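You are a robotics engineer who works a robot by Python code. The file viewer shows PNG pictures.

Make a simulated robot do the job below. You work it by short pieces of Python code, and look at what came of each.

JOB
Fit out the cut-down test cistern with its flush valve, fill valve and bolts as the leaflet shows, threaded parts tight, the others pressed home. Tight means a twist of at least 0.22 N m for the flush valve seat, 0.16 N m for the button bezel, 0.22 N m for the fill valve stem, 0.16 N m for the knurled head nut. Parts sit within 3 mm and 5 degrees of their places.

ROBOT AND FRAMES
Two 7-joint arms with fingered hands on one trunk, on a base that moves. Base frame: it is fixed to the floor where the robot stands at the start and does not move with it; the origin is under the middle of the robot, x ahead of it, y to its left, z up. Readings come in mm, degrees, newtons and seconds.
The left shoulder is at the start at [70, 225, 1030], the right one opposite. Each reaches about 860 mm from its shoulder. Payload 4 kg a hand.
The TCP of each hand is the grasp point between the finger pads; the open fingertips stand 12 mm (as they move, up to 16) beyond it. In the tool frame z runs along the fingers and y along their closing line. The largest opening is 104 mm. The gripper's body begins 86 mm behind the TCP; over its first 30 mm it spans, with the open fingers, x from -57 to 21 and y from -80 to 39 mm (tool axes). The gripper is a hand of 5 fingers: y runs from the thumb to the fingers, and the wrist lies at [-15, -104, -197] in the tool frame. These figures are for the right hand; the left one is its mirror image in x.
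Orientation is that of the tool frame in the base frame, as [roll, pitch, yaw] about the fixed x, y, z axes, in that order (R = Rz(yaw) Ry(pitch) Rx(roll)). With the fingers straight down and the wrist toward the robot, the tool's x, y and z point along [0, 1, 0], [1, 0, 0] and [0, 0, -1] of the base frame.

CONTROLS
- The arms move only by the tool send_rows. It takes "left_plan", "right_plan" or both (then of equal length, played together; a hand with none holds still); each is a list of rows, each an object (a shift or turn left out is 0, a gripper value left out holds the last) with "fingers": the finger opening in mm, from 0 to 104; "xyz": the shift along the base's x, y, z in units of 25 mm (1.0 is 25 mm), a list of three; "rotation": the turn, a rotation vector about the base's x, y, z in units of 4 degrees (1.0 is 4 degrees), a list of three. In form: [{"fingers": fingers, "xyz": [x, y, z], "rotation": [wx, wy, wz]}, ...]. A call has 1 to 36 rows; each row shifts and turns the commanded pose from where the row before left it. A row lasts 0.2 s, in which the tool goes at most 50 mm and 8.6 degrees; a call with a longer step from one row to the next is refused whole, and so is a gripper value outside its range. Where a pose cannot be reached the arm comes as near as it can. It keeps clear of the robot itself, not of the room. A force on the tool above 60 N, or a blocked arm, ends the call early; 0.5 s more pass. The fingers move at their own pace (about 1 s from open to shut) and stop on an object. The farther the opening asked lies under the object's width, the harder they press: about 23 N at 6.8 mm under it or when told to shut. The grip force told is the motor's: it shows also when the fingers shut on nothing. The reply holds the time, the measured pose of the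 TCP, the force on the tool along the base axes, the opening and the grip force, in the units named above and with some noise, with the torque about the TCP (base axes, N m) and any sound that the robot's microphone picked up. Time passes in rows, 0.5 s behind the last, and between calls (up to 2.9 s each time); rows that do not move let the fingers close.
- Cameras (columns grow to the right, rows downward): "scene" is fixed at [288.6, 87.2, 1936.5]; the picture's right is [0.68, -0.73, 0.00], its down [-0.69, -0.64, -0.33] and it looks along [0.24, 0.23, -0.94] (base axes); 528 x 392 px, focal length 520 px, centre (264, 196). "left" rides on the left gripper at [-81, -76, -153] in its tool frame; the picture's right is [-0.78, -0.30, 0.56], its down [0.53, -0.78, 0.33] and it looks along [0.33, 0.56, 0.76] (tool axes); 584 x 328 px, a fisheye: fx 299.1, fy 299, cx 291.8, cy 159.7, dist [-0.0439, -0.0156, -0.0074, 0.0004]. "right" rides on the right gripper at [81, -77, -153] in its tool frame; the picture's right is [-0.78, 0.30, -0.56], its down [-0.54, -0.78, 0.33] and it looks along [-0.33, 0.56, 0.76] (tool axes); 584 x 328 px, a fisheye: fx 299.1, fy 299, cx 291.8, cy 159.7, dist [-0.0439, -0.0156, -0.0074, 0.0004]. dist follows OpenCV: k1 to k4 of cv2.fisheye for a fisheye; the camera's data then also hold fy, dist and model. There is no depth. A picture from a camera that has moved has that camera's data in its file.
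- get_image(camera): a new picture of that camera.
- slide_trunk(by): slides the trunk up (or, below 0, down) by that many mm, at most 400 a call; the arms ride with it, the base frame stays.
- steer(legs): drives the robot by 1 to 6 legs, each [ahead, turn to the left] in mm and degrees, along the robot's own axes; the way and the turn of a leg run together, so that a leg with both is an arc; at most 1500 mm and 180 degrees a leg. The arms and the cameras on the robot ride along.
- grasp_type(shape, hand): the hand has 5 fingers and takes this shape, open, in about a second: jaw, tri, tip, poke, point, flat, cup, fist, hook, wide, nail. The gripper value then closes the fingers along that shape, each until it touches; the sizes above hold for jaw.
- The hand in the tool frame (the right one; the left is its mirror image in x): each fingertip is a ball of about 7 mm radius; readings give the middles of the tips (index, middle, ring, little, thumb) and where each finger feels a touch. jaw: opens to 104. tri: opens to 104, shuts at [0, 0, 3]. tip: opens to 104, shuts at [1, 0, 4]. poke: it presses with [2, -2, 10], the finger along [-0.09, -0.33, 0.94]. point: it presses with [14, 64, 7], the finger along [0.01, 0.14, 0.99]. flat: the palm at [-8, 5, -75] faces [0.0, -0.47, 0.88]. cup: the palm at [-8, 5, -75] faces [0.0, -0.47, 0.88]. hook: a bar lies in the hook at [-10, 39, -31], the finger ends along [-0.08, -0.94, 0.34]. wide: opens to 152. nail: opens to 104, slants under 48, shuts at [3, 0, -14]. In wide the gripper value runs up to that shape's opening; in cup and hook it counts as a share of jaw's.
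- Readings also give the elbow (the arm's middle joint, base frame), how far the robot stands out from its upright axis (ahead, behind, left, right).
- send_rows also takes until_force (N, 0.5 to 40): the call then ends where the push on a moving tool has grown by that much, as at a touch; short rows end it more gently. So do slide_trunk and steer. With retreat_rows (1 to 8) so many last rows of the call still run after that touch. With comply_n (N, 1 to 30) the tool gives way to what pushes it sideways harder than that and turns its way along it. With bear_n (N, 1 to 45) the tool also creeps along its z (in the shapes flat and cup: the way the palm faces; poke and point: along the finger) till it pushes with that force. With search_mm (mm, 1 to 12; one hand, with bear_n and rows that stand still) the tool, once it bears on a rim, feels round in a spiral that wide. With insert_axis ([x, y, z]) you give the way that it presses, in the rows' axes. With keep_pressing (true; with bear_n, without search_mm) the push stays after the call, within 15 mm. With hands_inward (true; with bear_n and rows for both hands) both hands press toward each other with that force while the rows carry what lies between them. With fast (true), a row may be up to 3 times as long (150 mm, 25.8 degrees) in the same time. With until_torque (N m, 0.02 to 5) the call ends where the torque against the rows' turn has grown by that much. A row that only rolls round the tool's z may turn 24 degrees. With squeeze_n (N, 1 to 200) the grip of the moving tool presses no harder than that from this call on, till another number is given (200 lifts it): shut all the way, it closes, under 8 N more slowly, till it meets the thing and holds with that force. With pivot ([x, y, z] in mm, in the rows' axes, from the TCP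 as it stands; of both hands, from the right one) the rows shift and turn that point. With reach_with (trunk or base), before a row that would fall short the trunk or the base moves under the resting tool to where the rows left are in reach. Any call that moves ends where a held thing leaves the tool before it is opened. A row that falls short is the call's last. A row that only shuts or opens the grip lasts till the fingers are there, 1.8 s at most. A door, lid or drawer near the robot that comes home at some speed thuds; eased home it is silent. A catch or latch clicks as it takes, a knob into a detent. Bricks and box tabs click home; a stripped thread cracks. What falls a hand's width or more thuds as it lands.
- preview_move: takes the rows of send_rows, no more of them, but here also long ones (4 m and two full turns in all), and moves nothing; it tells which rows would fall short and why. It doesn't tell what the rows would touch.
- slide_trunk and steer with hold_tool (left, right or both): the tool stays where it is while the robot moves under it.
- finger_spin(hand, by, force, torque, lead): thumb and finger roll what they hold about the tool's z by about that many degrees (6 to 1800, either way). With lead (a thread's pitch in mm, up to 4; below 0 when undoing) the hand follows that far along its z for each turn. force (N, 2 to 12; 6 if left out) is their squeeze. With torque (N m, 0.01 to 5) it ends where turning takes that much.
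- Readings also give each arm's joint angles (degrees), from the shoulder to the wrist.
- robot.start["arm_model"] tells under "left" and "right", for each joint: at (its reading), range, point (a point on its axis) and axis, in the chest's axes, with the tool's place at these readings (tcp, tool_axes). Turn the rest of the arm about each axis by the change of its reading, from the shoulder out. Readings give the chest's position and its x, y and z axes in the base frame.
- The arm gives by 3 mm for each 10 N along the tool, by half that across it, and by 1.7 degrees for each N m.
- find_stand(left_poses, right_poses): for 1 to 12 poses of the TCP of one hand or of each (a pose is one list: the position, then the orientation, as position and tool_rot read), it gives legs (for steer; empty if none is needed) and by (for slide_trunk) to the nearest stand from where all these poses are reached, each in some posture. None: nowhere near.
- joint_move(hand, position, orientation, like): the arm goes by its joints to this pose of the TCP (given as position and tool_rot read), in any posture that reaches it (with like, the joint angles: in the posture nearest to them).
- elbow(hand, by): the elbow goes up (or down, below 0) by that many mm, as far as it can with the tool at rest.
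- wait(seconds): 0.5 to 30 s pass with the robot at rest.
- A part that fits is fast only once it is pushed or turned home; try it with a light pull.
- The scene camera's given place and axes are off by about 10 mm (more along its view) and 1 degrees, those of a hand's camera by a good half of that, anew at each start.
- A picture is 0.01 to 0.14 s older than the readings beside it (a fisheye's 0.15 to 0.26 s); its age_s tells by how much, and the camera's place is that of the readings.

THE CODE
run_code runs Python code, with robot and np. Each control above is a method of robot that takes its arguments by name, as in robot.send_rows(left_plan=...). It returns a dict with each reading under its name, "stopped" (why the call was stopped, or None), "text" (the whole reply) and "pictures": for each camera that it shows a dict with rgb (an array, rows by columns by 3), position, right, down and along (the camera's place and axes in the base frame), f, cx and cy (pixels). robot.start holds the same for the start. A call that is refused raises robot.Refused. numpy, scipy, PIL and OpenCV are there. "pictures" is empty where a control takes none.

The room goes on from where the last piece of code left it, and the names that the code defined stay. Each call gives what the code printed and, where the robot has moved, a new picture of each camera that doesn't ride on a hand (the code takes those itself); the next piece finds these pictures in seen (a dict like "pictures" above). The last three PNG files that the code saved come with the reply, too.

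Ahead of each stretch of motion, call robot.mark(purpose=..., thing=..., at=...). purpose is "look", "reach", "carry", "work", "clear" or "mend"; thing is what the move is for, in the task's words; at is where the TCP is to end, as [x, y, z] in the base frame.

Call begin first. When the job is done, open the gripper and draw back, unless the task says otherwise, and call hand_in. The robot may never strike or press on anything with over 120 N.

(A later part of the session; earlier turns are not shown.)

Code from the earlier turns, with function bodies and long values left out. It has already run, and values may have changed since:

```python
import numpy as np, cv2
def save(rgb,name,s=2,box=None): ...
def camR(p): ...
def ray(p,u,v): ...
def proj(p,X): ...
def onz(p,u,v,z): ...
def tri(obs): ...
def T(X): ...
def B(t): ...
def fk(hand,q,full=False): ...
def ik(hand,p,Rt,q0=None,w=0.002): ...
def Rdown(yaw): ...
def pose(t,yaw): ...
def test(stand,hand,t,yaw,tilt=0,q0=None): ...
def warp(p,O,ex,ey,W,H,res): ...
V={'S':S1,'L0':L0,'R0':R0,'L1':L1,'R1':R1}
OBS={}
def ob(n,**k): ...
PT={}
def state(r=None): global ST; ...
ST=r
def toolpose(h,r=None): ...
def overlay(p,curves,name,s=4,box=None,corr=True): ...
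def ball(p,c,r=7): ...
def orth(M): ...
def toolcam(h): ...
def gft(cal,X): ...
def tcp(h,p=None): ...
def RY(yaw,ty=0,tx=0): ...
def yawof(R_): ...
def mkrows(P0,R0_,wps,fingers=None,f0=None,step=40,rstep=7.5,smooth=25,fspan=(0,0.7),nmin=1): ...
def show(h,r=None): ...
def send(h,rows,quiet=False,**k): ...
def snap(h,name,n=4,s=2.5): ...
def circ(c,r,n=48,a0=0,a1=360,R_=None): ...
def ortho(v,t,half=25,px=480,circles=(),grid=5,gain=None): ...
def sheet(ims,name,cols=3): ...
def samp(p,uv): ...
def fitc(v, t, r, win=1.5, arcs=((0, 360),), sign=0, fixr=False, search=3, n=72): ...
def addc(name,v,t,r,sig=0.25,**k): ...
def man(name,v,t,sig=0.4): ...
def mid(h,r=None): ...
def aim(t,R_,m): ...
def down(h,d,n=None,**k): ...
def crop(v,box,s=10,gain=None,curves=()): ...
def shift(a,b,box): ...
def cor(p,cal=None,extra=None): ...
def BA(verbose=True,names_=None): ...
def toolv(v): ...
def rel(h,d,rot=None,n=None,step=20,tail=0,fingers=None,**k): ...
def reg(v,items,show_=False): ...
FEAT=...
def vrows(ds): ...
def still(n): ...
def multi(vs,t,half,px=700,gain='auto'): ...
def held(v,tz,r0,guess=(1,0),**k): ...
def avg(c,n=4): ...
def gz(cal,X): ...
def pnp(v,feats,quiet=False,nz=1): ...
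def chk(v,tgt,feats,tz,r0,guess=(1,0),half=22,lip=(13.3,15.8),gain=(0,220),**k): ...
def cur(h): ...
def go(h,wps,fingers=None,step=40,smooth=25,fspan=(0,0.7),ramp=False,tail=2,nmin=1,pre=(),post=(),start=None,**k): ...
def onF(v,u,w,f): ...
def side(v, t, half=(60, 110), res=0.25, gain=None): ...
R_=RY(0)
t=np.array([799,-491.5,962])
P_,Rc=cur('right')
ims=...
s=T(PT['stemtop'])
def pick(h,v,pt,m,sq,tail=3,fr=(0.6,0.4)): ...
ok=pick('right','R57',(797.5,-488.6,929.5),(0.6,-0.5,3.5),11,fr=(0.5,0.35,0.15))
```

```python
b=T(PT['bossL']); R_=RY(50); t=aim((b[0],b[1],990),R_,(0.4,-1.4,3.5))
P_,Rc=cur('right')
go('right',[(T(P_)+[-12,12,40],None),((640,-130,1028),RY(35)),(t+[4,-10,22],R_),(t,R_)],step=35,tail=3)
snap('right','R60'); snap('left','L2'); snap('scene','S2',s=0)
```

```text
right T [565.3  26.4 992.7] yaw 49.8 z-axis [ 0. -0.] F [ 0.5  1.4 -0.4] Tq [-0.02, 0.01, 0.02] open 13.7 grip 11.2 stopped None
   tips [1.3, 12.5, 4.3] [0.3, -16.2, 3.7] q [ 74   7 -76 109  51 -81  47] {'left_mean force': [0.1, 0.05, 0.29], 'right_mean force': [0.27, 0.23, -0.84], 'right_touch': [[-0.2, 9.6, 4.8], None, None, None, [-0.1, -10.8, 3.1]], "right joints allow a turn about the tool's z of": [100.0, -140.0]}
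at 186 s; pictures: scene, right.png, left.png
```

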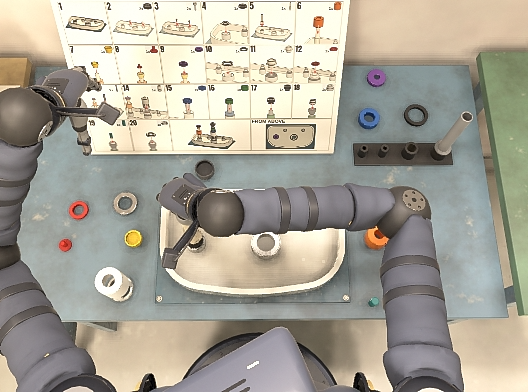

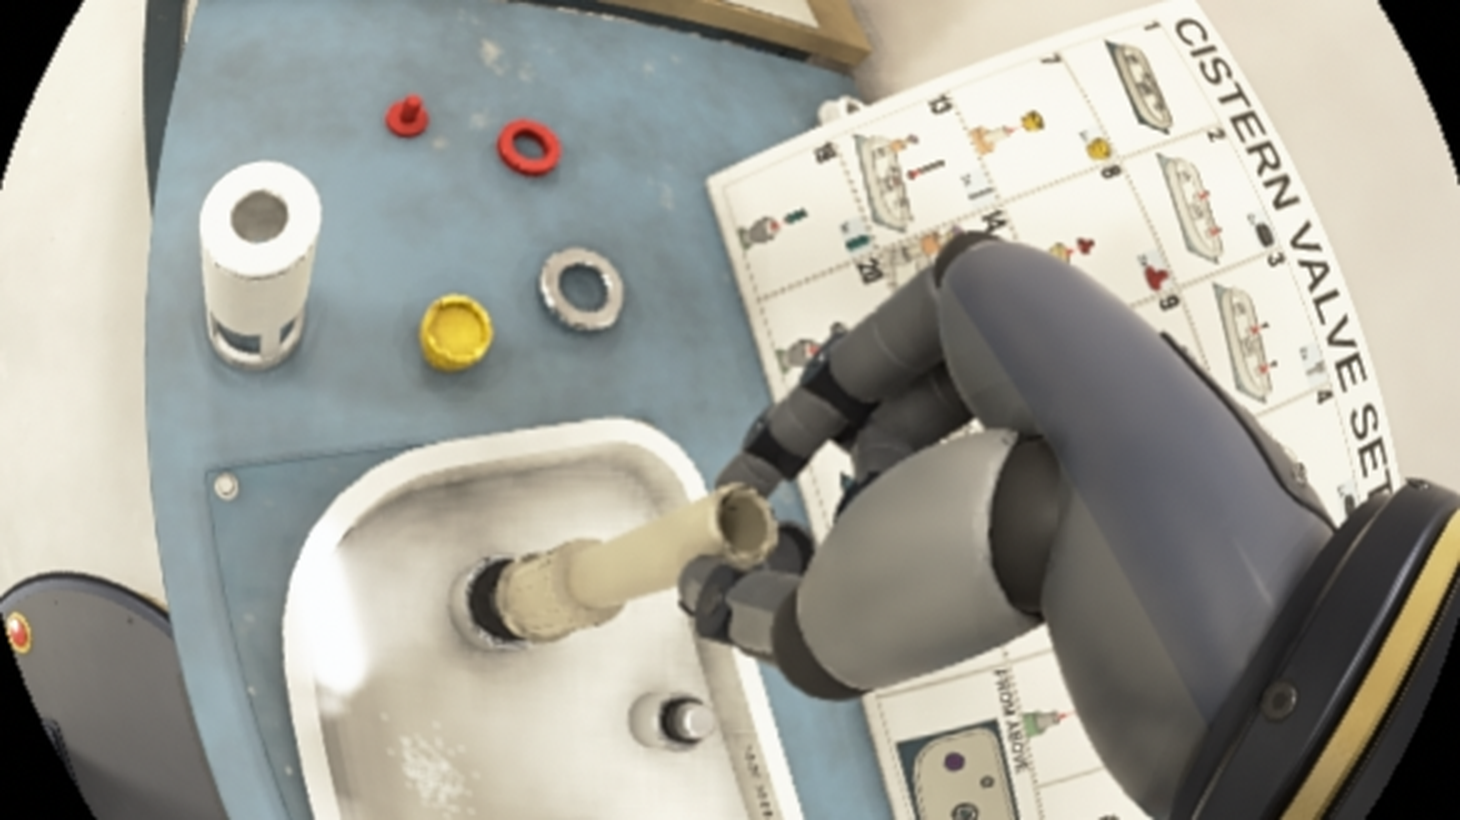

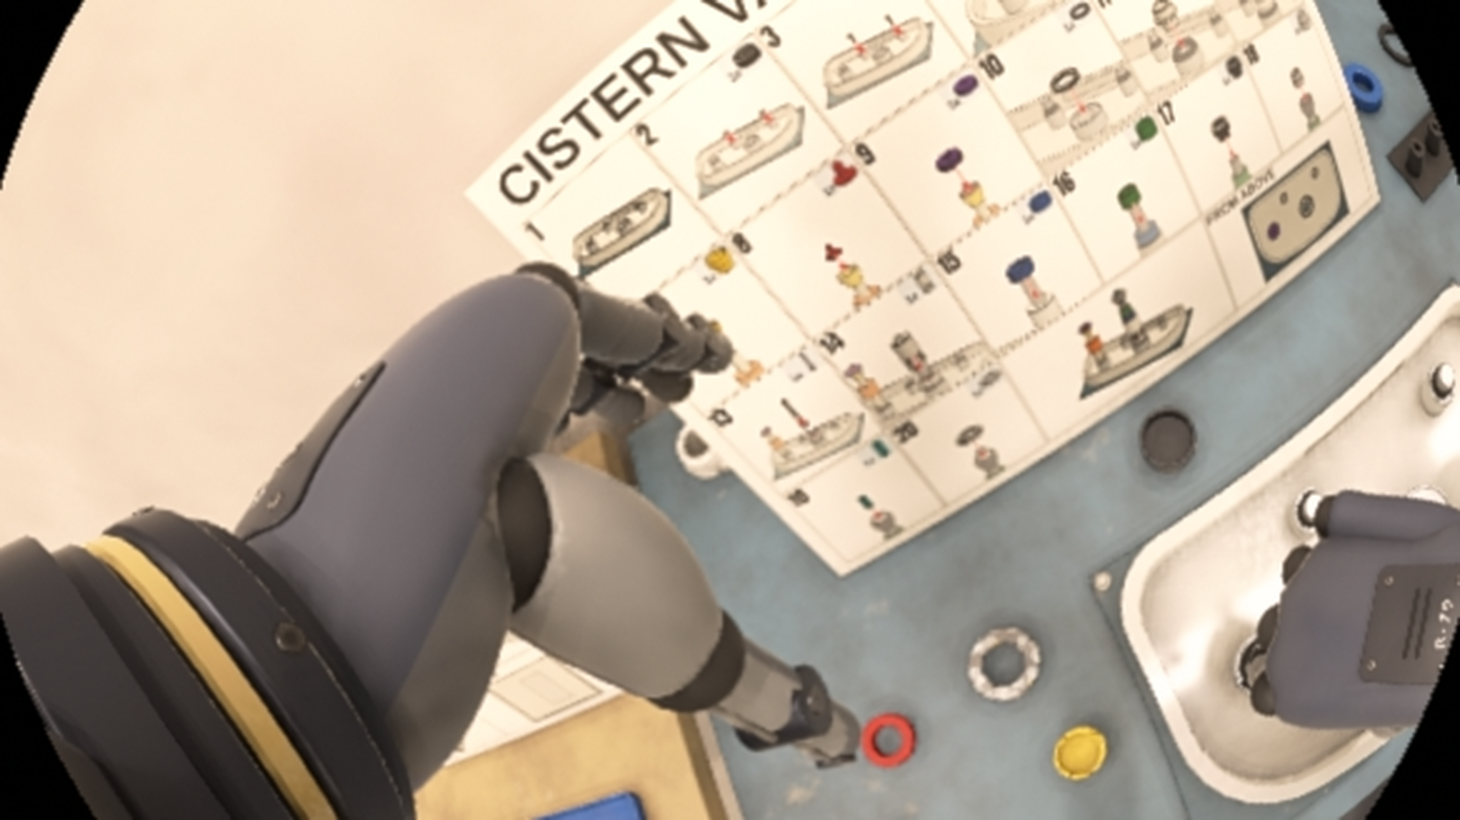

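```python
ims=[addc('yellow','R60',T(PT['yellow']),19,search=3,sign=-1),addc('bezel','R60',T(PT['bezel']),28.3,search=3,sign=-1),addc('red','R60',T(PT['red']),21,search=5),addc('red','S',T(PT['red']),21,search=4),addc('red','L1',T(PT['red']),21,search=4),
addc('b2top','R60',T(PT['h2']),8.8,search=3),addc('b2top','R54',T(PT['h2']),8.8,search=3),addc('b2top','R52',T(PT['h2']),8.8,search=4,sign=-1)]
OBS['leafBL']['R60']=(707/2.5,181/2.5,0.8)
OBS['house']={'R60':(259/2.5,215/2.5,0.6),'S':(325/3,840/3,0.6)}
OBS['pin']={'R60':(413/2.5,101/2.5,0.8),'S':(191/3,731/3,0.8)}
OBS['screwFL']={'R60':(226/2.5,486/2.5,0.5),'R54':(181/2.5,397/2.5,0.7),'S':(477/3,895/3,0.5)}
sheet(ims,'a.png',4)
def gz(cal,X): return [(X['wash1'][2]-767.5)/0.7,(X['wash2'][2]-767.5)/0.7,(X['b1'][2]-X['b2'][2])/0.2,(X['b1'][2]-X['bossL'][2])/0.5,(X['b1'][2]-X['bossC'][2])/0.5]+list((X['b2top']-X['b2']-[0,0,20.7])/[.5,.5,.7])
EXTRA=[gft,gz]
BA(False,['yellow','bezel','red','house','pin','b2top','bossL','bossC'])
b=T(PT['bossL'])
fl0,rf,e=fitc('R57',(797.5,-488.6,798),18.7,arcs=[(40,230)],sign=-1,search=2); print('in holder',fl0,rf,e)
for v,arc in (('R58',(40,230)),('R59',(40,230)),('R60',(90,280))):
    P_,Rc=toolv(v); zf=T(P_)[2]-(T(toolv('R58')[0])[2]-798); c=T(P_+Rc@[0.4,-1.4,0]); c[2]=zf
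    f1,r1,e=fitc(v,c,rf,arcs=[arc],sign=-1 if v!='R60' else 0,search=3,fixr=True); top=held(v,-4.6,10,(0.4,-1.4),search=2,sign=0); print(v,'flange',f1,e,'in tool',Rc.T@(B(f1)-P_),'flange-top',f1-top)
print(f1-b)
sheet([ortho('R60',f1,35,px=700,circles=[(*f1,rf),(*(b+[0,0,8]),18.9)]),ortho('R57',fl0,35,px=700,circles=[(*fl0,rf)])],'b.png',2)
```

```text
yellow R60 [577.1 171.1 784.5] r 19.57 rms 0.37
bezel R60 [667.3 200.1 769.3] r 28.12 rms 0.51
red R60 [651.3 310.  767.4] r 22.03 rms 0.39
red S [651.6 310.7 767.4] r 21.99 rms 0.53
red L1 [652.  311.  767.4] r 21.72 rms 0.46
b2top R60 [634.6 -53.6 826.8] r 8.16 rms 0.36
b2top R54 [636.  -54.4 826.8] r 8.58 rms 0.35
b2top R52 [635.  -52.1 826.8] r 7.80 rms 0.33
cost 122.4 n 221
scene [-6.92, -4.54, -9.86, -0.09, 0.01, -0.31, -0.0, 0.0, 0.0, 0.0]  
left [-5.04, 0.18, -8.23, -0.47, -0.16, 0.02, -0.0, -0.0, -0.0, -0.0]  
right [-1.16, 5.15, 6.58, 0.18, -0.13, -0.19, -0.0, 0.0, 0.0, -0.0]  
bossC [ 560.9 -134.6  806.5] +- [0.5 0.4 0.9] {'S': 0.1, 'L0': 0.1, 'R1': 0.6, 'L1': 0.1, 'R5': 0.0, 'R6': 0.1, 'R7': 0.1, 'R8': 0.1, 'R9': 0.1, 'R10': 0.0, 'R11': 0.0, 'R12': 0.1, 'R13': 0.0, 'R14': 0.1, 'R15': 0.0, 'R16': 0.0, 'R17': 0.0, 'R18': 0.1}
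bossL [565.4  25.6 806.5] +- [0.5 0.5 0.9] {'S': 0.2, 'R1': 0.0, 'L1': 0.1, 'R25': 0.0, 'R47': 0.1}
red [651.5 310.7 767.3] +- [0.8 1.4 2. ] {'S': 0.1, 'L1': 0.1, 'R60': 0.2}
bezel [667.6 199.7 770.2] +- [0.7 1.1 1.4] {'S': 0.4, 'R1': 0.4, 'L1': 0.6, 'R54': 0.1, 'R60': 0.1}
yellow [577.5 170.5 785.1] +- [0.6 1.  1.5] {'S': 0.2, 'L1': 0.4, 'R54': 0.0, 'R60': 0.1}
b2top [635.5 -53.9 827.2] +- [0.6 0.5 0.9] {'R60': 0.1, 'R54': 0.0, 'R52': 0.1}
house [465.2 194.  863.9] +- [1.6 2.  4.2] {'R60': 0.2, 'S': 0.4}
pin [564.6 328.4 784.8] +- [1.9 3.9 5.5] {'R60': 0.2, 'S': 0.3}
in holder [ 797.8 -489.2  798. ] 18.391339389944235 0.15449384371537325
R58 tool [ 798.5 -487.6  933.6] part [ 796.3 -486.5  938.2] r 9.65 rms 0.36 in tool [ 1.2 -2.1 -4.6]
R58 flange [ 796.8 -487.7  798. ] 0.17707775108311508 in tool [ -0.7  -2.1 135.6] flange-top [   0.5   -1.2 -140.2]
R59 tool [ 799.3 -488.6  984.5] part [ 798.1 -489.2  989.1] r 8.62 rms 0.43 in tool [-0.5 -1.2 -4.6]
R59 flange [ 795.8 -489.6  848.9] 0.277240182950627 in tool [ -1.5  -4.  135.6] flange-top [  -2.3   -0.4 -140.2]
R60 tool [565.9  26.2 992.9] part [565.3  25.1 997.5] r 8.90 rms 0.46 in tool [-0.3 -1.3 -4.6]
R60 flange [563.   22.4 857.3] 0.3022477479486568 in tool [ -0.   -4.8 135.6] flange-top [  -2.3   -2.7 -140.2]
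[-2.4 -3.2 50.9]
at 186 s; pictures: a.png, b.png
```

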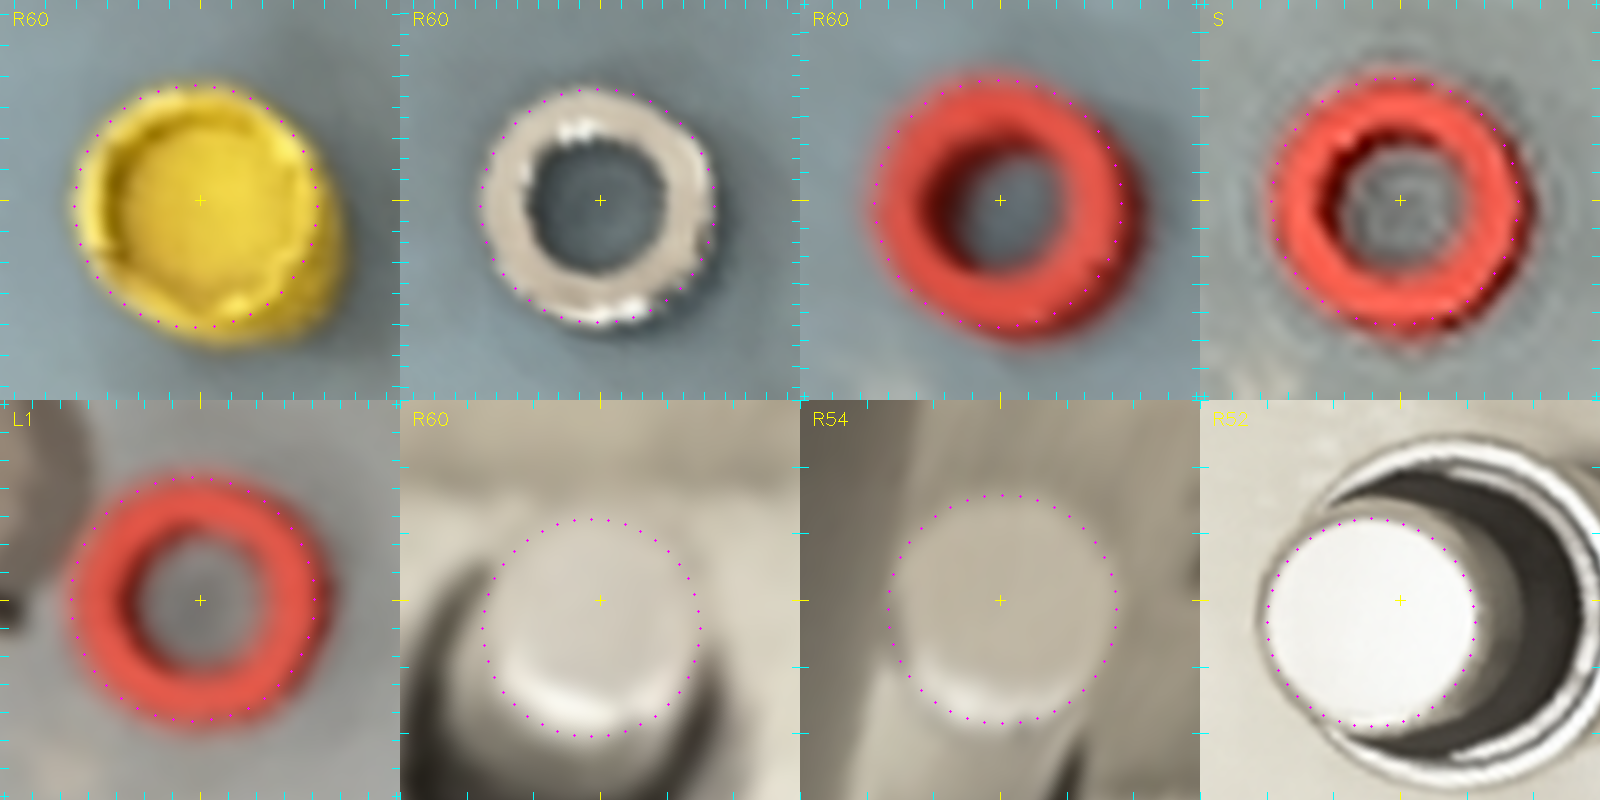

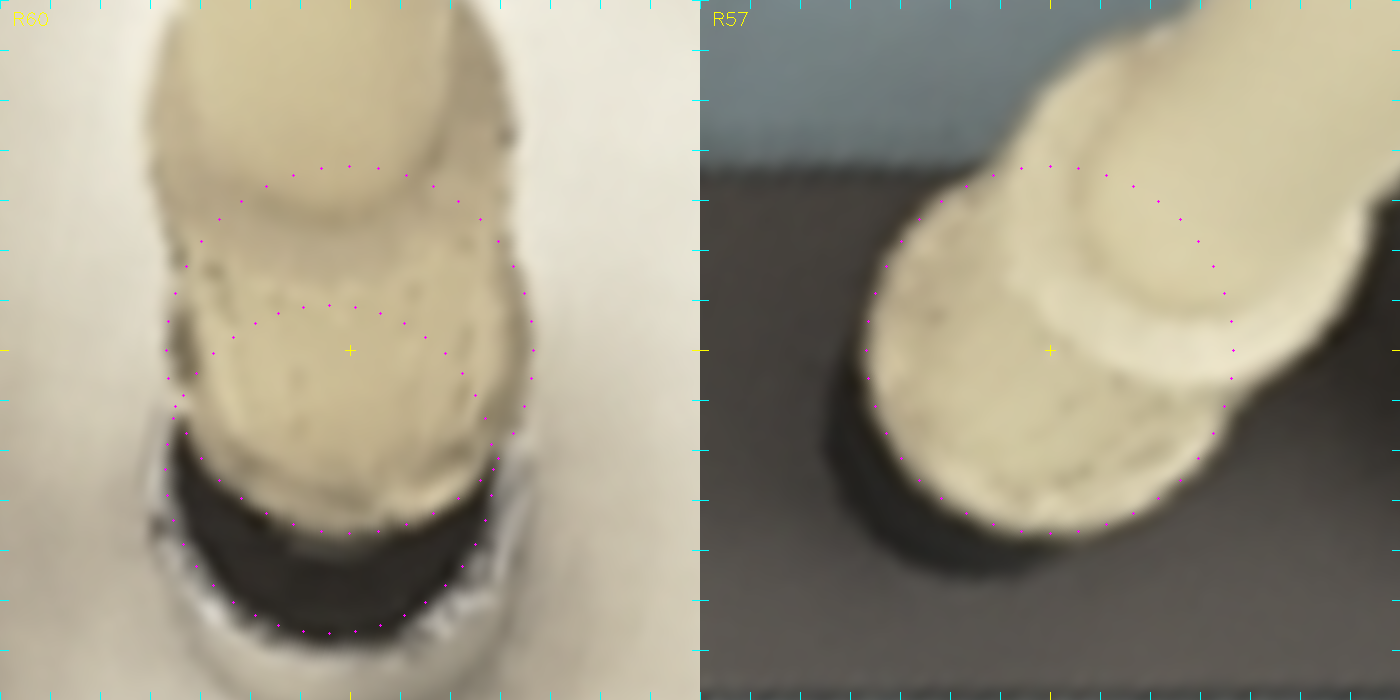

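```python
robot.mark(purpose='work',thing='fill valve stem',at=list(B([566,26,955])))
r=send('right',vrows([(3.6,3.5,-2),(0,0,-3)])+still(2))
snap('right','R61',s=0); FEAT['yellow']=(19.2,dict(search=2,sign=-1)); FEAT['red']=(22,dict(search=2)); FEAT['b2top']=(8.3,dict(search=2))
pnp('R61',['yellow','red','b2top'])
def flange(v):
    P_,Rc=toolv(v); c=T(P_+Rc@[0,-4,0]); c[2]=T(P_)[2]-134.5
    f1,r1,e=fitc(v,c,18.4,arcs=[(115,245)],sign=-1,search=3,fixr=True); print('flange',f1-b,e,'tool',T(P_)-b)
    sheet([ortho(v,f1,35,px=700,circles=[(*f1,rf),(*(b+[0,0,8]),18.9)])],'b.png',2)
flange('R61')
```

```text
right T [569.7  30.3 987.8] yaw 49.9 z-axis [-0. -0.] F [ 0.  -0.6 -1.1] Tq [-0.06, 0.02, -0.01] open 13.7 grip 11.2 stopped None
   tips [1.3, 12.5, 4.3] [0.3, -16.2, 3.7] q [ 73   7 -76 108  50 -80  46] {'left_mean force': [0.18, 0.1, 0.26], 'right_mean force': [-0.01, -0.17, -0.8], 'right_touch': [[-0.1, 8.9, 4.0], None, None, None, [-0.2, -10.3, 2.8]], "right joints allow a turn about the tool's z of": [100.0, -140.0]}
   yellow [0.1 0.2 0. ] r 19.33 rms 0.32
   red [ 0.  -0.3  0. ] r 22.06 rms 0.47
   b2top [-0.2  0.1  0. ] r 8.07 rms 0.45
  shift [ 0.4 -0.4  0.5] cost 3.2 tool [570.2  29.9 988.4]
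flange [ 0.9  1.  47.4] 0.18291002195490044 tool [  4.8   4.4 181.9]
at 187 s; pictures: scene, b.png
```

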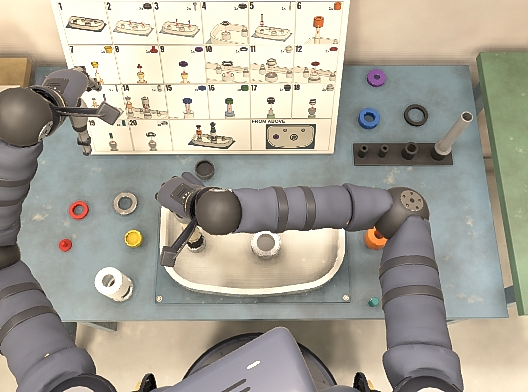

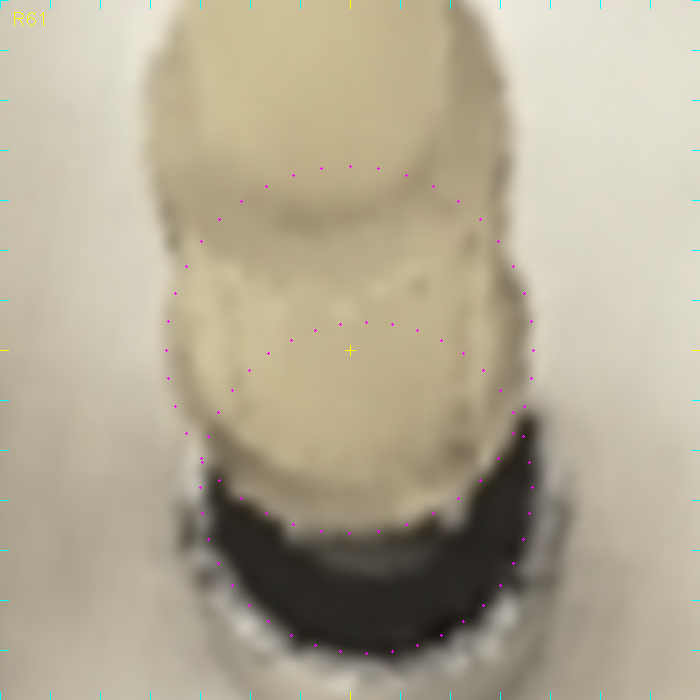

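```python
r=send('right',vrows([(-0.3,-0.3,-3)]+[(0,0,-3)]*5+[(-0.6,-0.55,-3)]*5+[(0,0,-3)]*4),until_force=3)
r=state(robot.wait(seconds=0.5))
snap('right','R62',s=0); pnp('R62',['yellow','red','b2top'],True); flange('R62')
```

```text
right T [567.6  25.6 956.8] yaw 49.8 z-axis [0.1 0. ] F [ 2.3  0.3 -0.3] Tq [0.01, 0.0, -0.02] open 13.6 grip 11.3 stopped stopped in row 13 (right hand): the force on the tool changed by as much as was asked; the commanded pose now lies on the row's line, as far along as the tool got
   tips [-0.2, 12.4, 4.5] [0.3, -16.2, 3.7] q [ 70   8 -79 109  46 -78  47] {'right_touch': [[-0.1, 9.1, 4.3], None, None, None, [-0.6, -10.0, 2.8]], "right joints allow a turn about the tool's z of": [100.0, -140.0], 'stopped in row 13 (right hand)': "the force on the tool changed by as much as was asked; the commanded pose now lies on the row's line, as far along as the tool got"}
  shift [-0.6  0.1  0.1] cost 3.0 tool [567.3  26.1 956.6]
flange [ 0.8 -0.9 15.6] 0.23092680780143635 tool [  1.9   0.5 150.1]
at 191 s; pictures: scene, b.png
```

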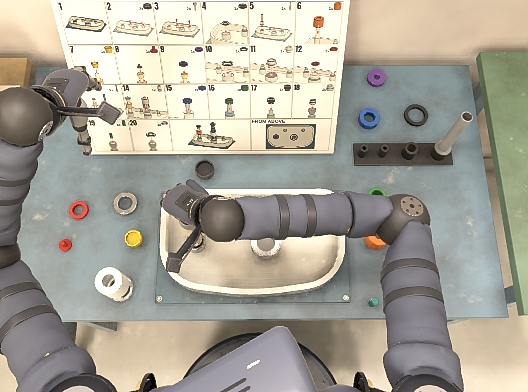

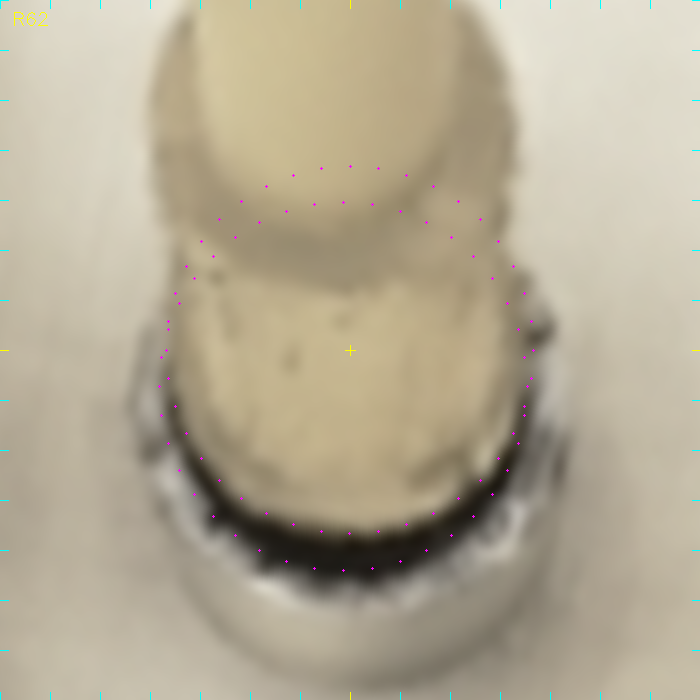

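```python
r=send('right',vrows([(0.8,0.1,0)])+still(5),bear_n=4)
snap('right','R63',s=0); pnp('R63',['yellow','red','b2top'],True); flange('R63')
```

```text
right T [567.4  27.2 955.4] yaw 49.8 z-axis [0. 0.] F [ 2.6 -1.1  3.2] Tq [-0.03, -0.06, 0.04] open 14.8 grip 10.8 stopped None
   tips [1.6, 12.6, 4.1] [0.3, -16.2, 3.7] q [ 70   8 -79 108  46 -78  46] {'left_mean force': [0.17, 0.02, -0.12], 'right_mean force': [2.46, 0.34, 2.68], 'right_touch': [[1.0, 7.8, 3.7], None, None, None, [-0.1, -10.8, 2.5]], "right joints allow a turn about the tool's z of": [100.0, -140.0]}
  shift [ 0.2 -0.4  0.4] cost 3.9 tool [567.7  26.8 955.8]
flange [ 0.8 -0.5 14.9] 0.21032114870884186 tool [  2.3   1.2 149.4]
at 192 s; pictures: scene, b.png
```

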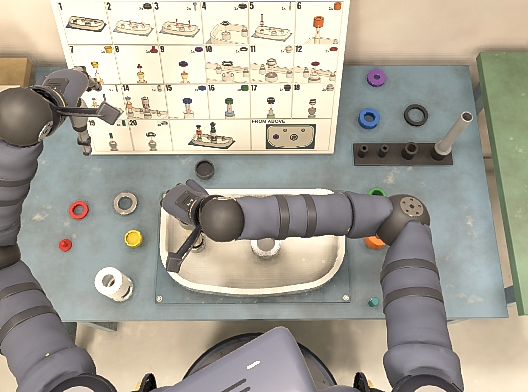

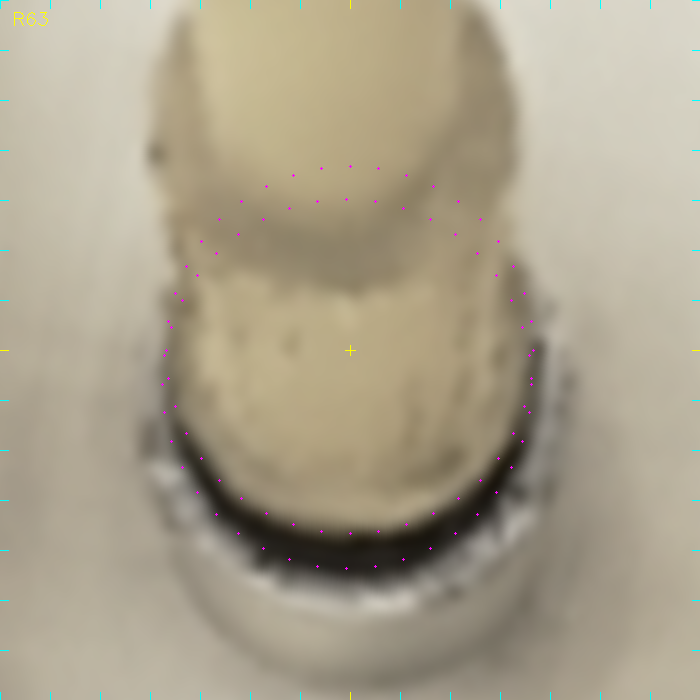

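```python
r=state(robot.finger_spin(hand='right',by=360,force=8,torque=0.3,lead=2.5)); show('right')
r=state(robot.wait(seconds=0.5))
snap('right','R64',s=0); pnp('R64',['yellow','red','b2top'],True)
def topz(v,axis,z0,r0,**k):
    # height of a rim whose centre lies on a known vertical axis
    t2,r2,e=fitc(v,(axis[0],axis[1],z0),r0,**k); o=T(cor(V[v])['position']); d=t2-o
    s=((np.array(axis[:2])-o[:2])@d[:2])/(d[:2]@d[:2]); X=o+s*d
    print(v,'rim z %.1f r %.2f side miss'%(X[2],r2*s),X[:2]-axis[:2],'rms %.2f'%e); return X[2]
AXL=np.array([566.4,25.7])
for v in ('R63','R64'): topz(v,AXL,959,7.0,search=3,sign=1)
sheet([crop(v,(170,170,330,280),5) for v in ('R63','R64')],'a.png',2)
```

```text
right T [568.1  26.6 952.4] yaw 49.9 z-axis [-0.  -0.1] F [-0.7 -0.6 -0.1] Tq [0.01, 0.05, 0.01] open 21.4 grip 0.0 stopped None
   tips [7.1, 14.7, 3.9] [-6.8, -18.3, 3.4] q [ 70   8 -79 108  46 -77  46] {'fingers rolled': 365.0, 'strokes': 10}
  shift [-0.5  0.   0. ] cost 7.3 tool [567.6  26.9 952.5]
R63 rim z 960.1 r 7.42 side miss [ 0.  -0.4] rms 0.44
R64 rim z 958.3 r 7.14 side miss [ 0.1 -0.9] rms 0.46
at 213 s; pictures: scene, a.png
```

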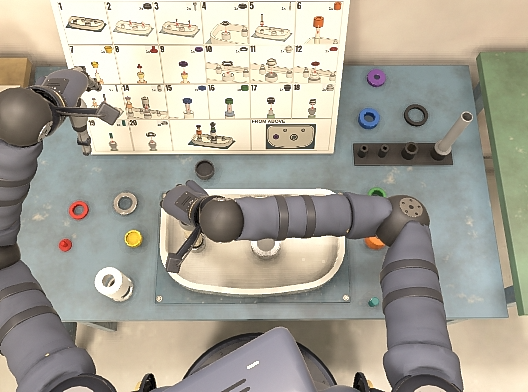

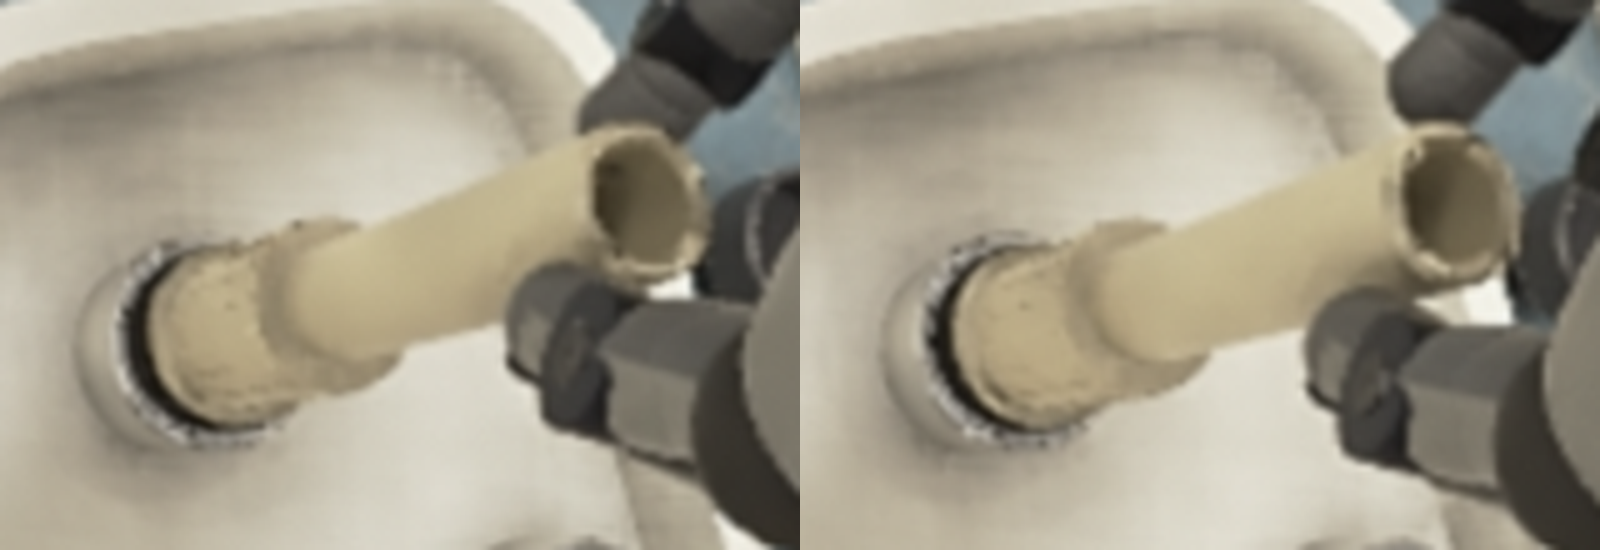

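```python
r=state(robot.finger_spin(hand='right',by=900,force=8,torque=0.3,lead=2.0)); show('right'); print(r['text'][-600:])
r=state(robot.wait(seconds=0.5))
snap('right','R65',s=0); pnp('R65',['yellow','red','b2top'],True)
topz('R65',AXL,957,7.0,search=3,sign=1)
sheet([crop(v,(170,170,330,280),5) for v in ('R64','R65')],'a.png',2)
```

```text
right T [564.7  24.2 948.2] yaw -51.1 z-axis [0.  0.1] F [-0.4 -0.7  0.5] Tq [0.04, -0.03, -0.02] open 28.0 grip 0.0 stopped None
   tips [-0.2, 19.9, 4.6] [0.3, -20.2, 2.3] q [  87  -19  -97   80   70 -115  148] {'left_mean force': [0.18, 0.09, 0.05], 'right_mean force': [0.34, 0.02, 0.22], 'fingers rolled': 673.0, 'strokes': 21}
rque: [0.05, 0.01, -0.02]
right_opening: 28.0
right_finger_force: 0.0
right_shape: tip
right_fingertips: [[-0.2, 19.9, 4.6], [-7.4, -5.1, -48.6], [-24.9, -6.8, -54.9], [-35.7, -7.9, -62.0], [0.3, -20.2, 2.3]]
right_joint angles: [87.3, -19.4, -97.4, 80.0, 69.8, -115.3, 147.8]
right_elbow: [523.3, 203.9, 1185.0]
trunk travel left (down, up): [-693.0, 247.0]
robot x, y, heading: [185.6, 15.5, 43.7]
stands out: [618.0, 270.0, 515.0, 308.0]
chest position: [185.6, 17.0, 1200.9]
chest axes: [[0.7241, 0.6897, -0.0002], [-0.6897, 0.7241, -0.0002], [0.0, 0.0003, 1.0]]
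fingers rolled: 673.0
strokes: 21
  shift [ 0.2 -0.7  0.6] cost 21.1 tool [564.8  23.3 948.9]
R65 rim z 957.1 r 6.87 side miss [-0.7  0.1] rms 0.41
at 274 s; pictures: scene, a.png
```

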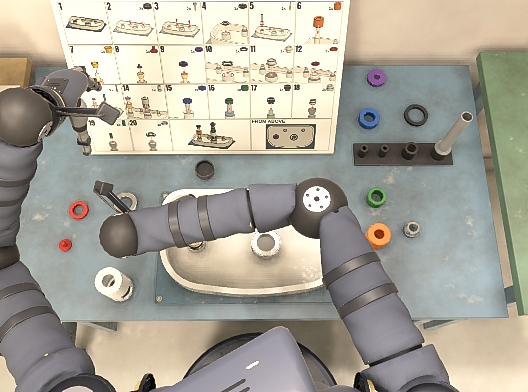

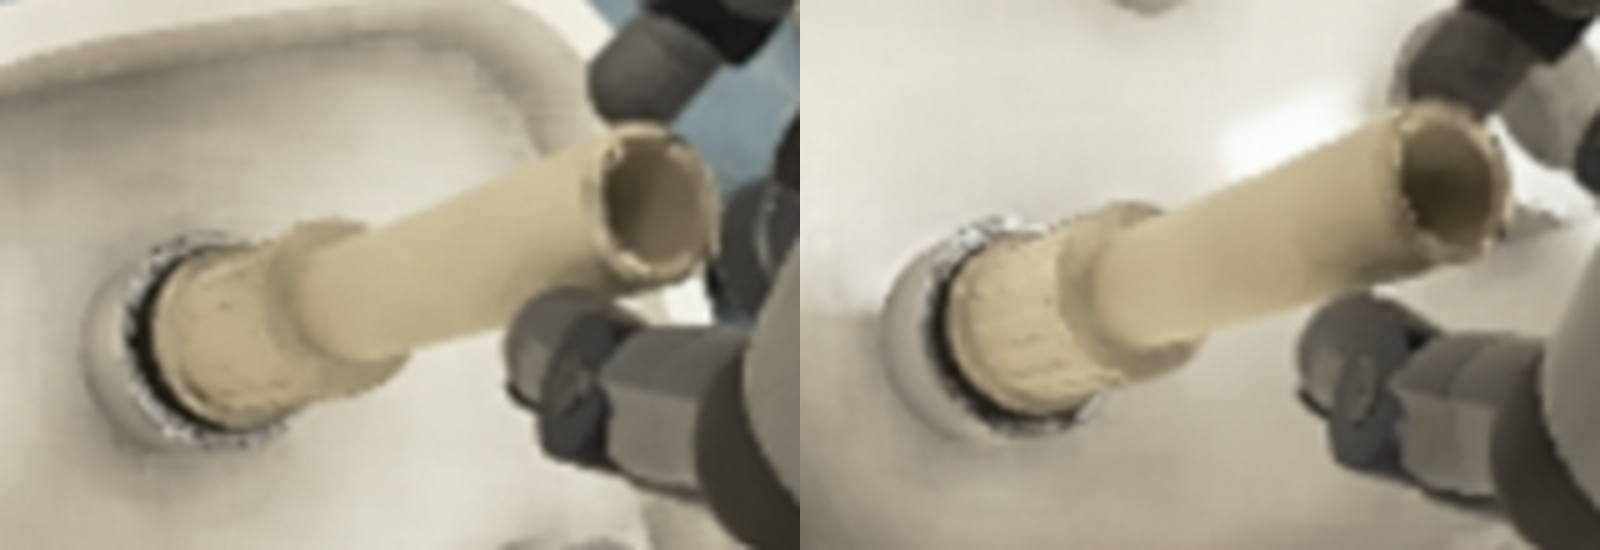

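```python
r=state(robot.grasp_type(shape='tri',hand='right')); print(r['right_fingertips'])
AXL=np.array([565.9,25.4])
def turnrows(deg,step=20,dz=0):
    n=int(np.ceil(abs(deg)/step)); return [{'xyz':[0,0,dz/n/25],'rotation':[0,0,-deg/n/4]} for i in range(n)]
P_,Rc=cur('right'); R_=RY(60); t=aim((AXL[0],AXL[1],945),R_,(-1.5,-0.5,3.3))
rows=mkrows(P_,Rc,[(t,R_)],36,ST['right_opening'],fspan=(0.1,0.9))
print(robot.preview_move(right_plan=rows)['text'])
robot.mark(purpose='work',thing='fill valve stem',at=list(B(t)))
r=send('right',rows+still(2)); print(r['right_fingertips'])
snap('right','R66'); pnp('R66',['yellow','red','b2top'],True); topz('R66',AXL,957,7.0,search=3,sign=1)
```

```text
[[8.1, 58.1, 3.1], [-10.1, 50.6, 4.7], [-24.9, -6.8, -54.9], [-35.7, -7.9, -62.0], [0.4, -58.4, 2.3]]
every row is in reach
right fingertips at the last pose, as now bent (base frame): [[370.0, 462.0, 946.0], [388.0, 465.0, 945.0], [419.0, 406.0, 1004.0], [429.0, 407.0, 1011.0], [406.0, 350.0, 948.0]]
right T [564.6  27.2 949. ] yaw 60.2 z-axis [0.2 0.1] F [ 0.4 -0.8 -0.3] Tq [-0.01, -0.01, 0.04] open 35.5 grip 0.1 stopped None
   tips [8.1, 23.9, 4.7] [0.1, -25.0, 2.6] q [ 86  11 -96 107  59 -57  46] {'left_mean force': [0.41, 0.01, 0.28], 'right_mean force': [-0.05, -0.13, 0.03], "right joints allow a turn about the tool's z of": [110.0, -130.0]}
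[[8.1, 23.9, 4.7], [-9.1, 24.4, 4.3], [-24.9, -6.7, -56.3], [-35.7, -7.9, -62.0], [0.1, -25.0, 2.6]]
  shift [-0.5 -0.3 -0.3] cost 14.9 tool [564.1  26.9 948.7]
R66 rim z 954.7 r 7.20 side miss [ 0.1 -0.2] rms 0.27
at 279 s; pictures: scene, right.png
```

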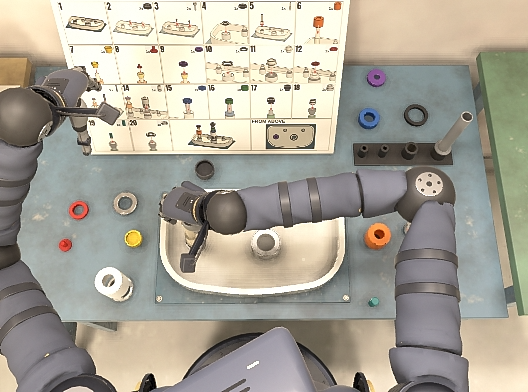

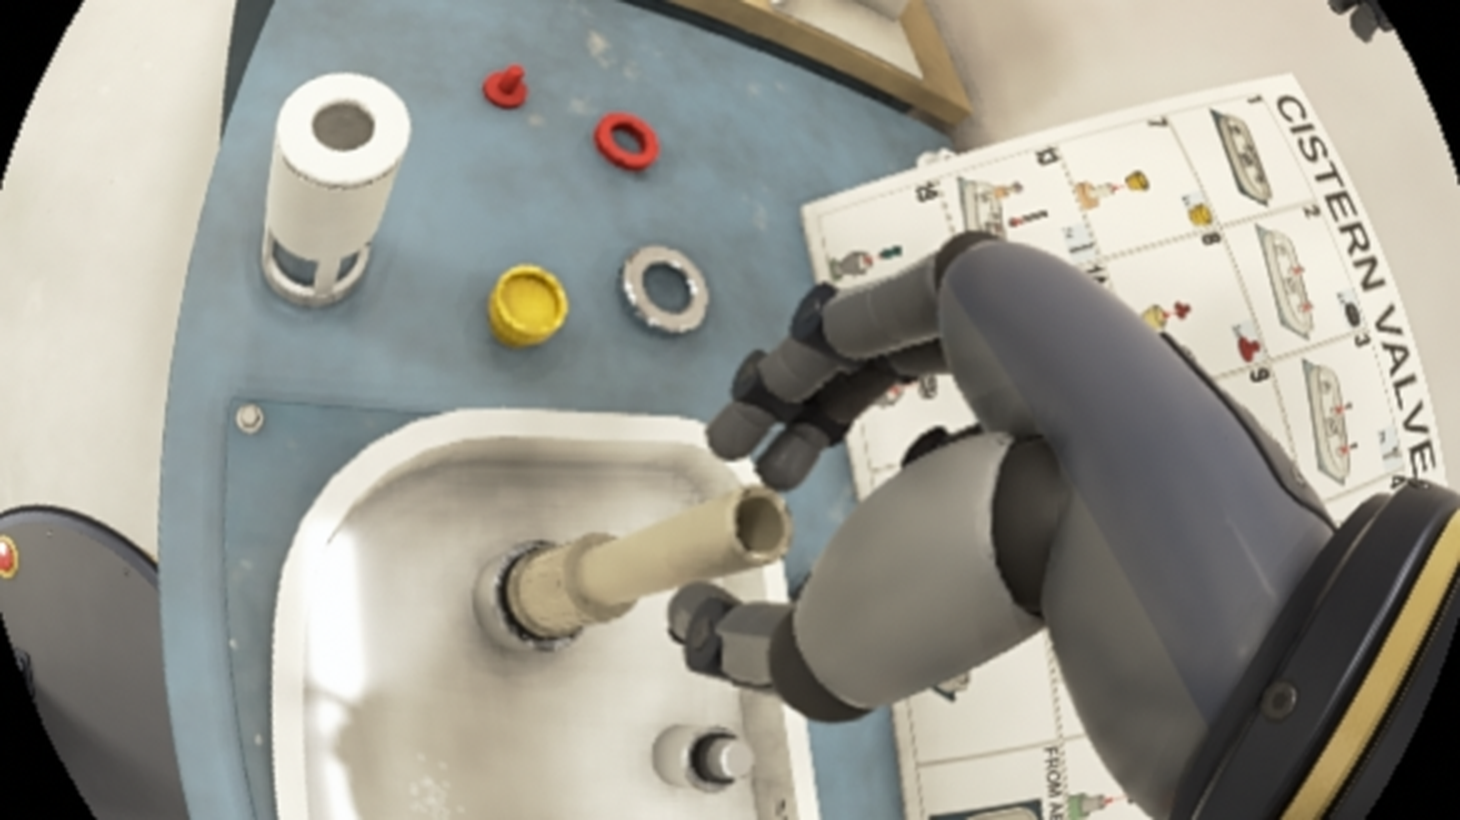

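```python
def rim(v,t,r,**k):
    t2,r2,e=fitc(v,t,r,**k); uv=proj(cor(V[v]),B(t2)); return (cor(V[v]),uv[0],uv[1])
X,res=tri([rim(v,(566,25.5,955.5),7.1,search=3,sign=1) for v in ('R65','R66')]); print(T(X),res)
P_,Rc=toolv('R66'); t=aim((565.9,25.3,944),Rc,(-0.4,-0.5,3.6)); d=t-T(P_); print(d)
r=send('right',vrows([d])+[{'fingers':0}]+still(3),squeeze_n=200); print(r['right_fingertips'])
r=send('right',turnrows(80,5),until_torque=0.33)
r=state(robot.wait(seconds=0.5)); show('right')
```

```text
[565.4  24.9 955.7] [0.2, 0.2]
[ 1.6 -1.  -1.1]
right T [565.7  25.6 946.1] yaw 60.2 z-axis [0.1 0.1] F [0.4 0.2 0.4] Tq [-0.01, -0.01, 0.02] open 10.0 grip 15.6 stopped None
   tips [9.3, 11.1, 4.3] [0.1, -14.9, 3.2] q [ 86  11 -96 107  59 -57  45] {'left_mean force': [-0.2, -0.1, -0.04], 'right_mean force': [-0.08, 1.14, -0.18], 'right_touch': [[6.0, 8.4, 3.9], [-7.1, 6.1, 4.4], None, None, [0.7, -10.1, 2.7]], "right joints allow a turn about the tool's z of": [110.0, -130.0]}
[[9.3, 11.1, 4.3], [-10.0, 10.1, 4.3], [-25.0, -7.2, -61.4], [-36.4, -7.4, -66.7], [0.1, -14.9, 3.2]]
right T [564.4  20.1 946.3] yaw -20.1 z-axis [ 0.  -0.2] F [ -5.2 -10.5  -0.7] Tq [-0.04, 0.01, 0.1] open 4.8 grip 23.0 stopped None
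   tips [14.6, 10.6, 4.0] [-3.1, -10.0, 1.0] q [  80  -11  -92   96   49 -112  120] {'right_touch': [[12.3, 8.3, 4.4], None, None, None, [0.3, -6.7, 1.2]], "right joints allow a turn about the tool's z of": [30.0, -210.0]}
right T [564.1  20.6 947.7] yaw -20.1 z-axis [ 0.2 -0.1] F [ -4.2 -10.1   1. ] Tq [0.0, -0.08, 0.14] open 5.5 grip 22.7 stopped None
   tips [11.5, 12.3, 4.3] [-3.5, -11.6, 0.7] q [  80  -11  -92   96   49 -112  120] {'left_mean force': [0.14, -0.35, -0.44], 'right_mean force': [3.53, -10.52, 0.31], 'right_touch': [[10.2, 8.2, 4.8], None, None, None, [-1.9, -6.2, 1.3]]}
at 286 s; pictures: scene
```

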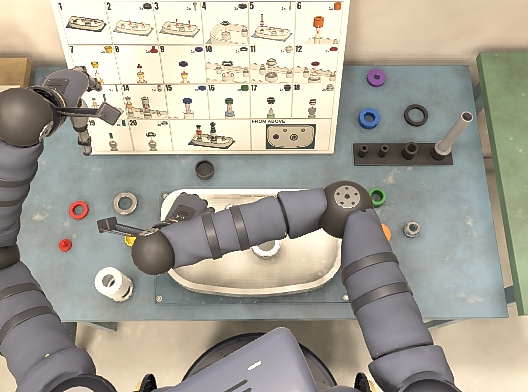

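```python
AXL=np.array([565.7,25.2]); m=(-0.4,-0.5,3.6)
r=send('right',[{'fingers':54}]+still(1))
P_,Rc=cur('right'); R1_=RY(5,40); R_=RY(25,58)
t1=aim((*AXL,935),R1_,m); t=aim((*AXL,847),R_,m)
rows=mkrows(P_,Rc,[(t1,R1_),(aim((*AXL,895),R_,m),R_),(t,R_)],step=35,smooth=10)
print(robot.preview_move(right_plan=rows)['text'])
print(test((145.5,-116.3,0.3,1200),'right',t,25)[0])
```

```text
right T [565.4  22.4 946.6] yaw -20.1 z-axis [ 0.2 -0.2] F [-0.6 -0.2  0.8] Tq [0.03, 0.0, -0.03] open 54.2 grip 0.1 stopped None
   tips [8.0, 34.0, 4.5] [-0.6, -34.9, 2.6] q [  80  -11  -92   96   49 -112  120] {'left_mean force': [0.26, 0.05, 0.1], 'right_mean force': [1.27, -5.0, 0.11], "right joints allow a turn about the tool's z of": [40.0, -220.0]}
every row is in reach
right fingertips at the last pose, as now bent (base frame): [[401.0, 443.0, 855.0], [409.0, 440.0, 841.0], [450.0, 380.0, 859.0], [460.0, 375.0, 852.0], [380.0, 377.0, 848.0]]
[ 61.8   4.3 -91.8 102.7  26.  -82.1  75.3]
at 289 s; pictures: scene
```

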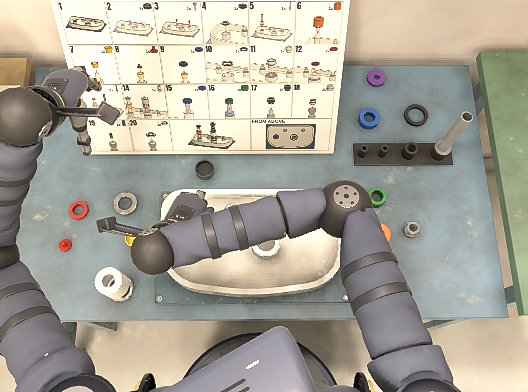

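```python
robot.mark(purpose='work',thing='fill valve stem',at=list(B(t)))
r=send('right',rows+still(2),until_force=8)
snap('right','R67')
```

```text
right T [568.8  26.5 850.2] yaw 25.2 z-axis [-20.7  44.1] F [0.  0.  0.1] Tq [-0.01, -0.0, 0.03] open 54.2 grip 0.0 stopped None
   tips [8.0, 34.0, 4.5] [-0.6, -34.9, 2.6] q [  60   26 -100   98   24  -10  106] {'left_mean force': [0.44, 0.24, -0.08], 'right_mean force': [0.06, 0.31, 0.01], "right joints allow a turn about the tool's z of": [180.0, -360.0]}
at 294 s; pictures: scene, right.png
```

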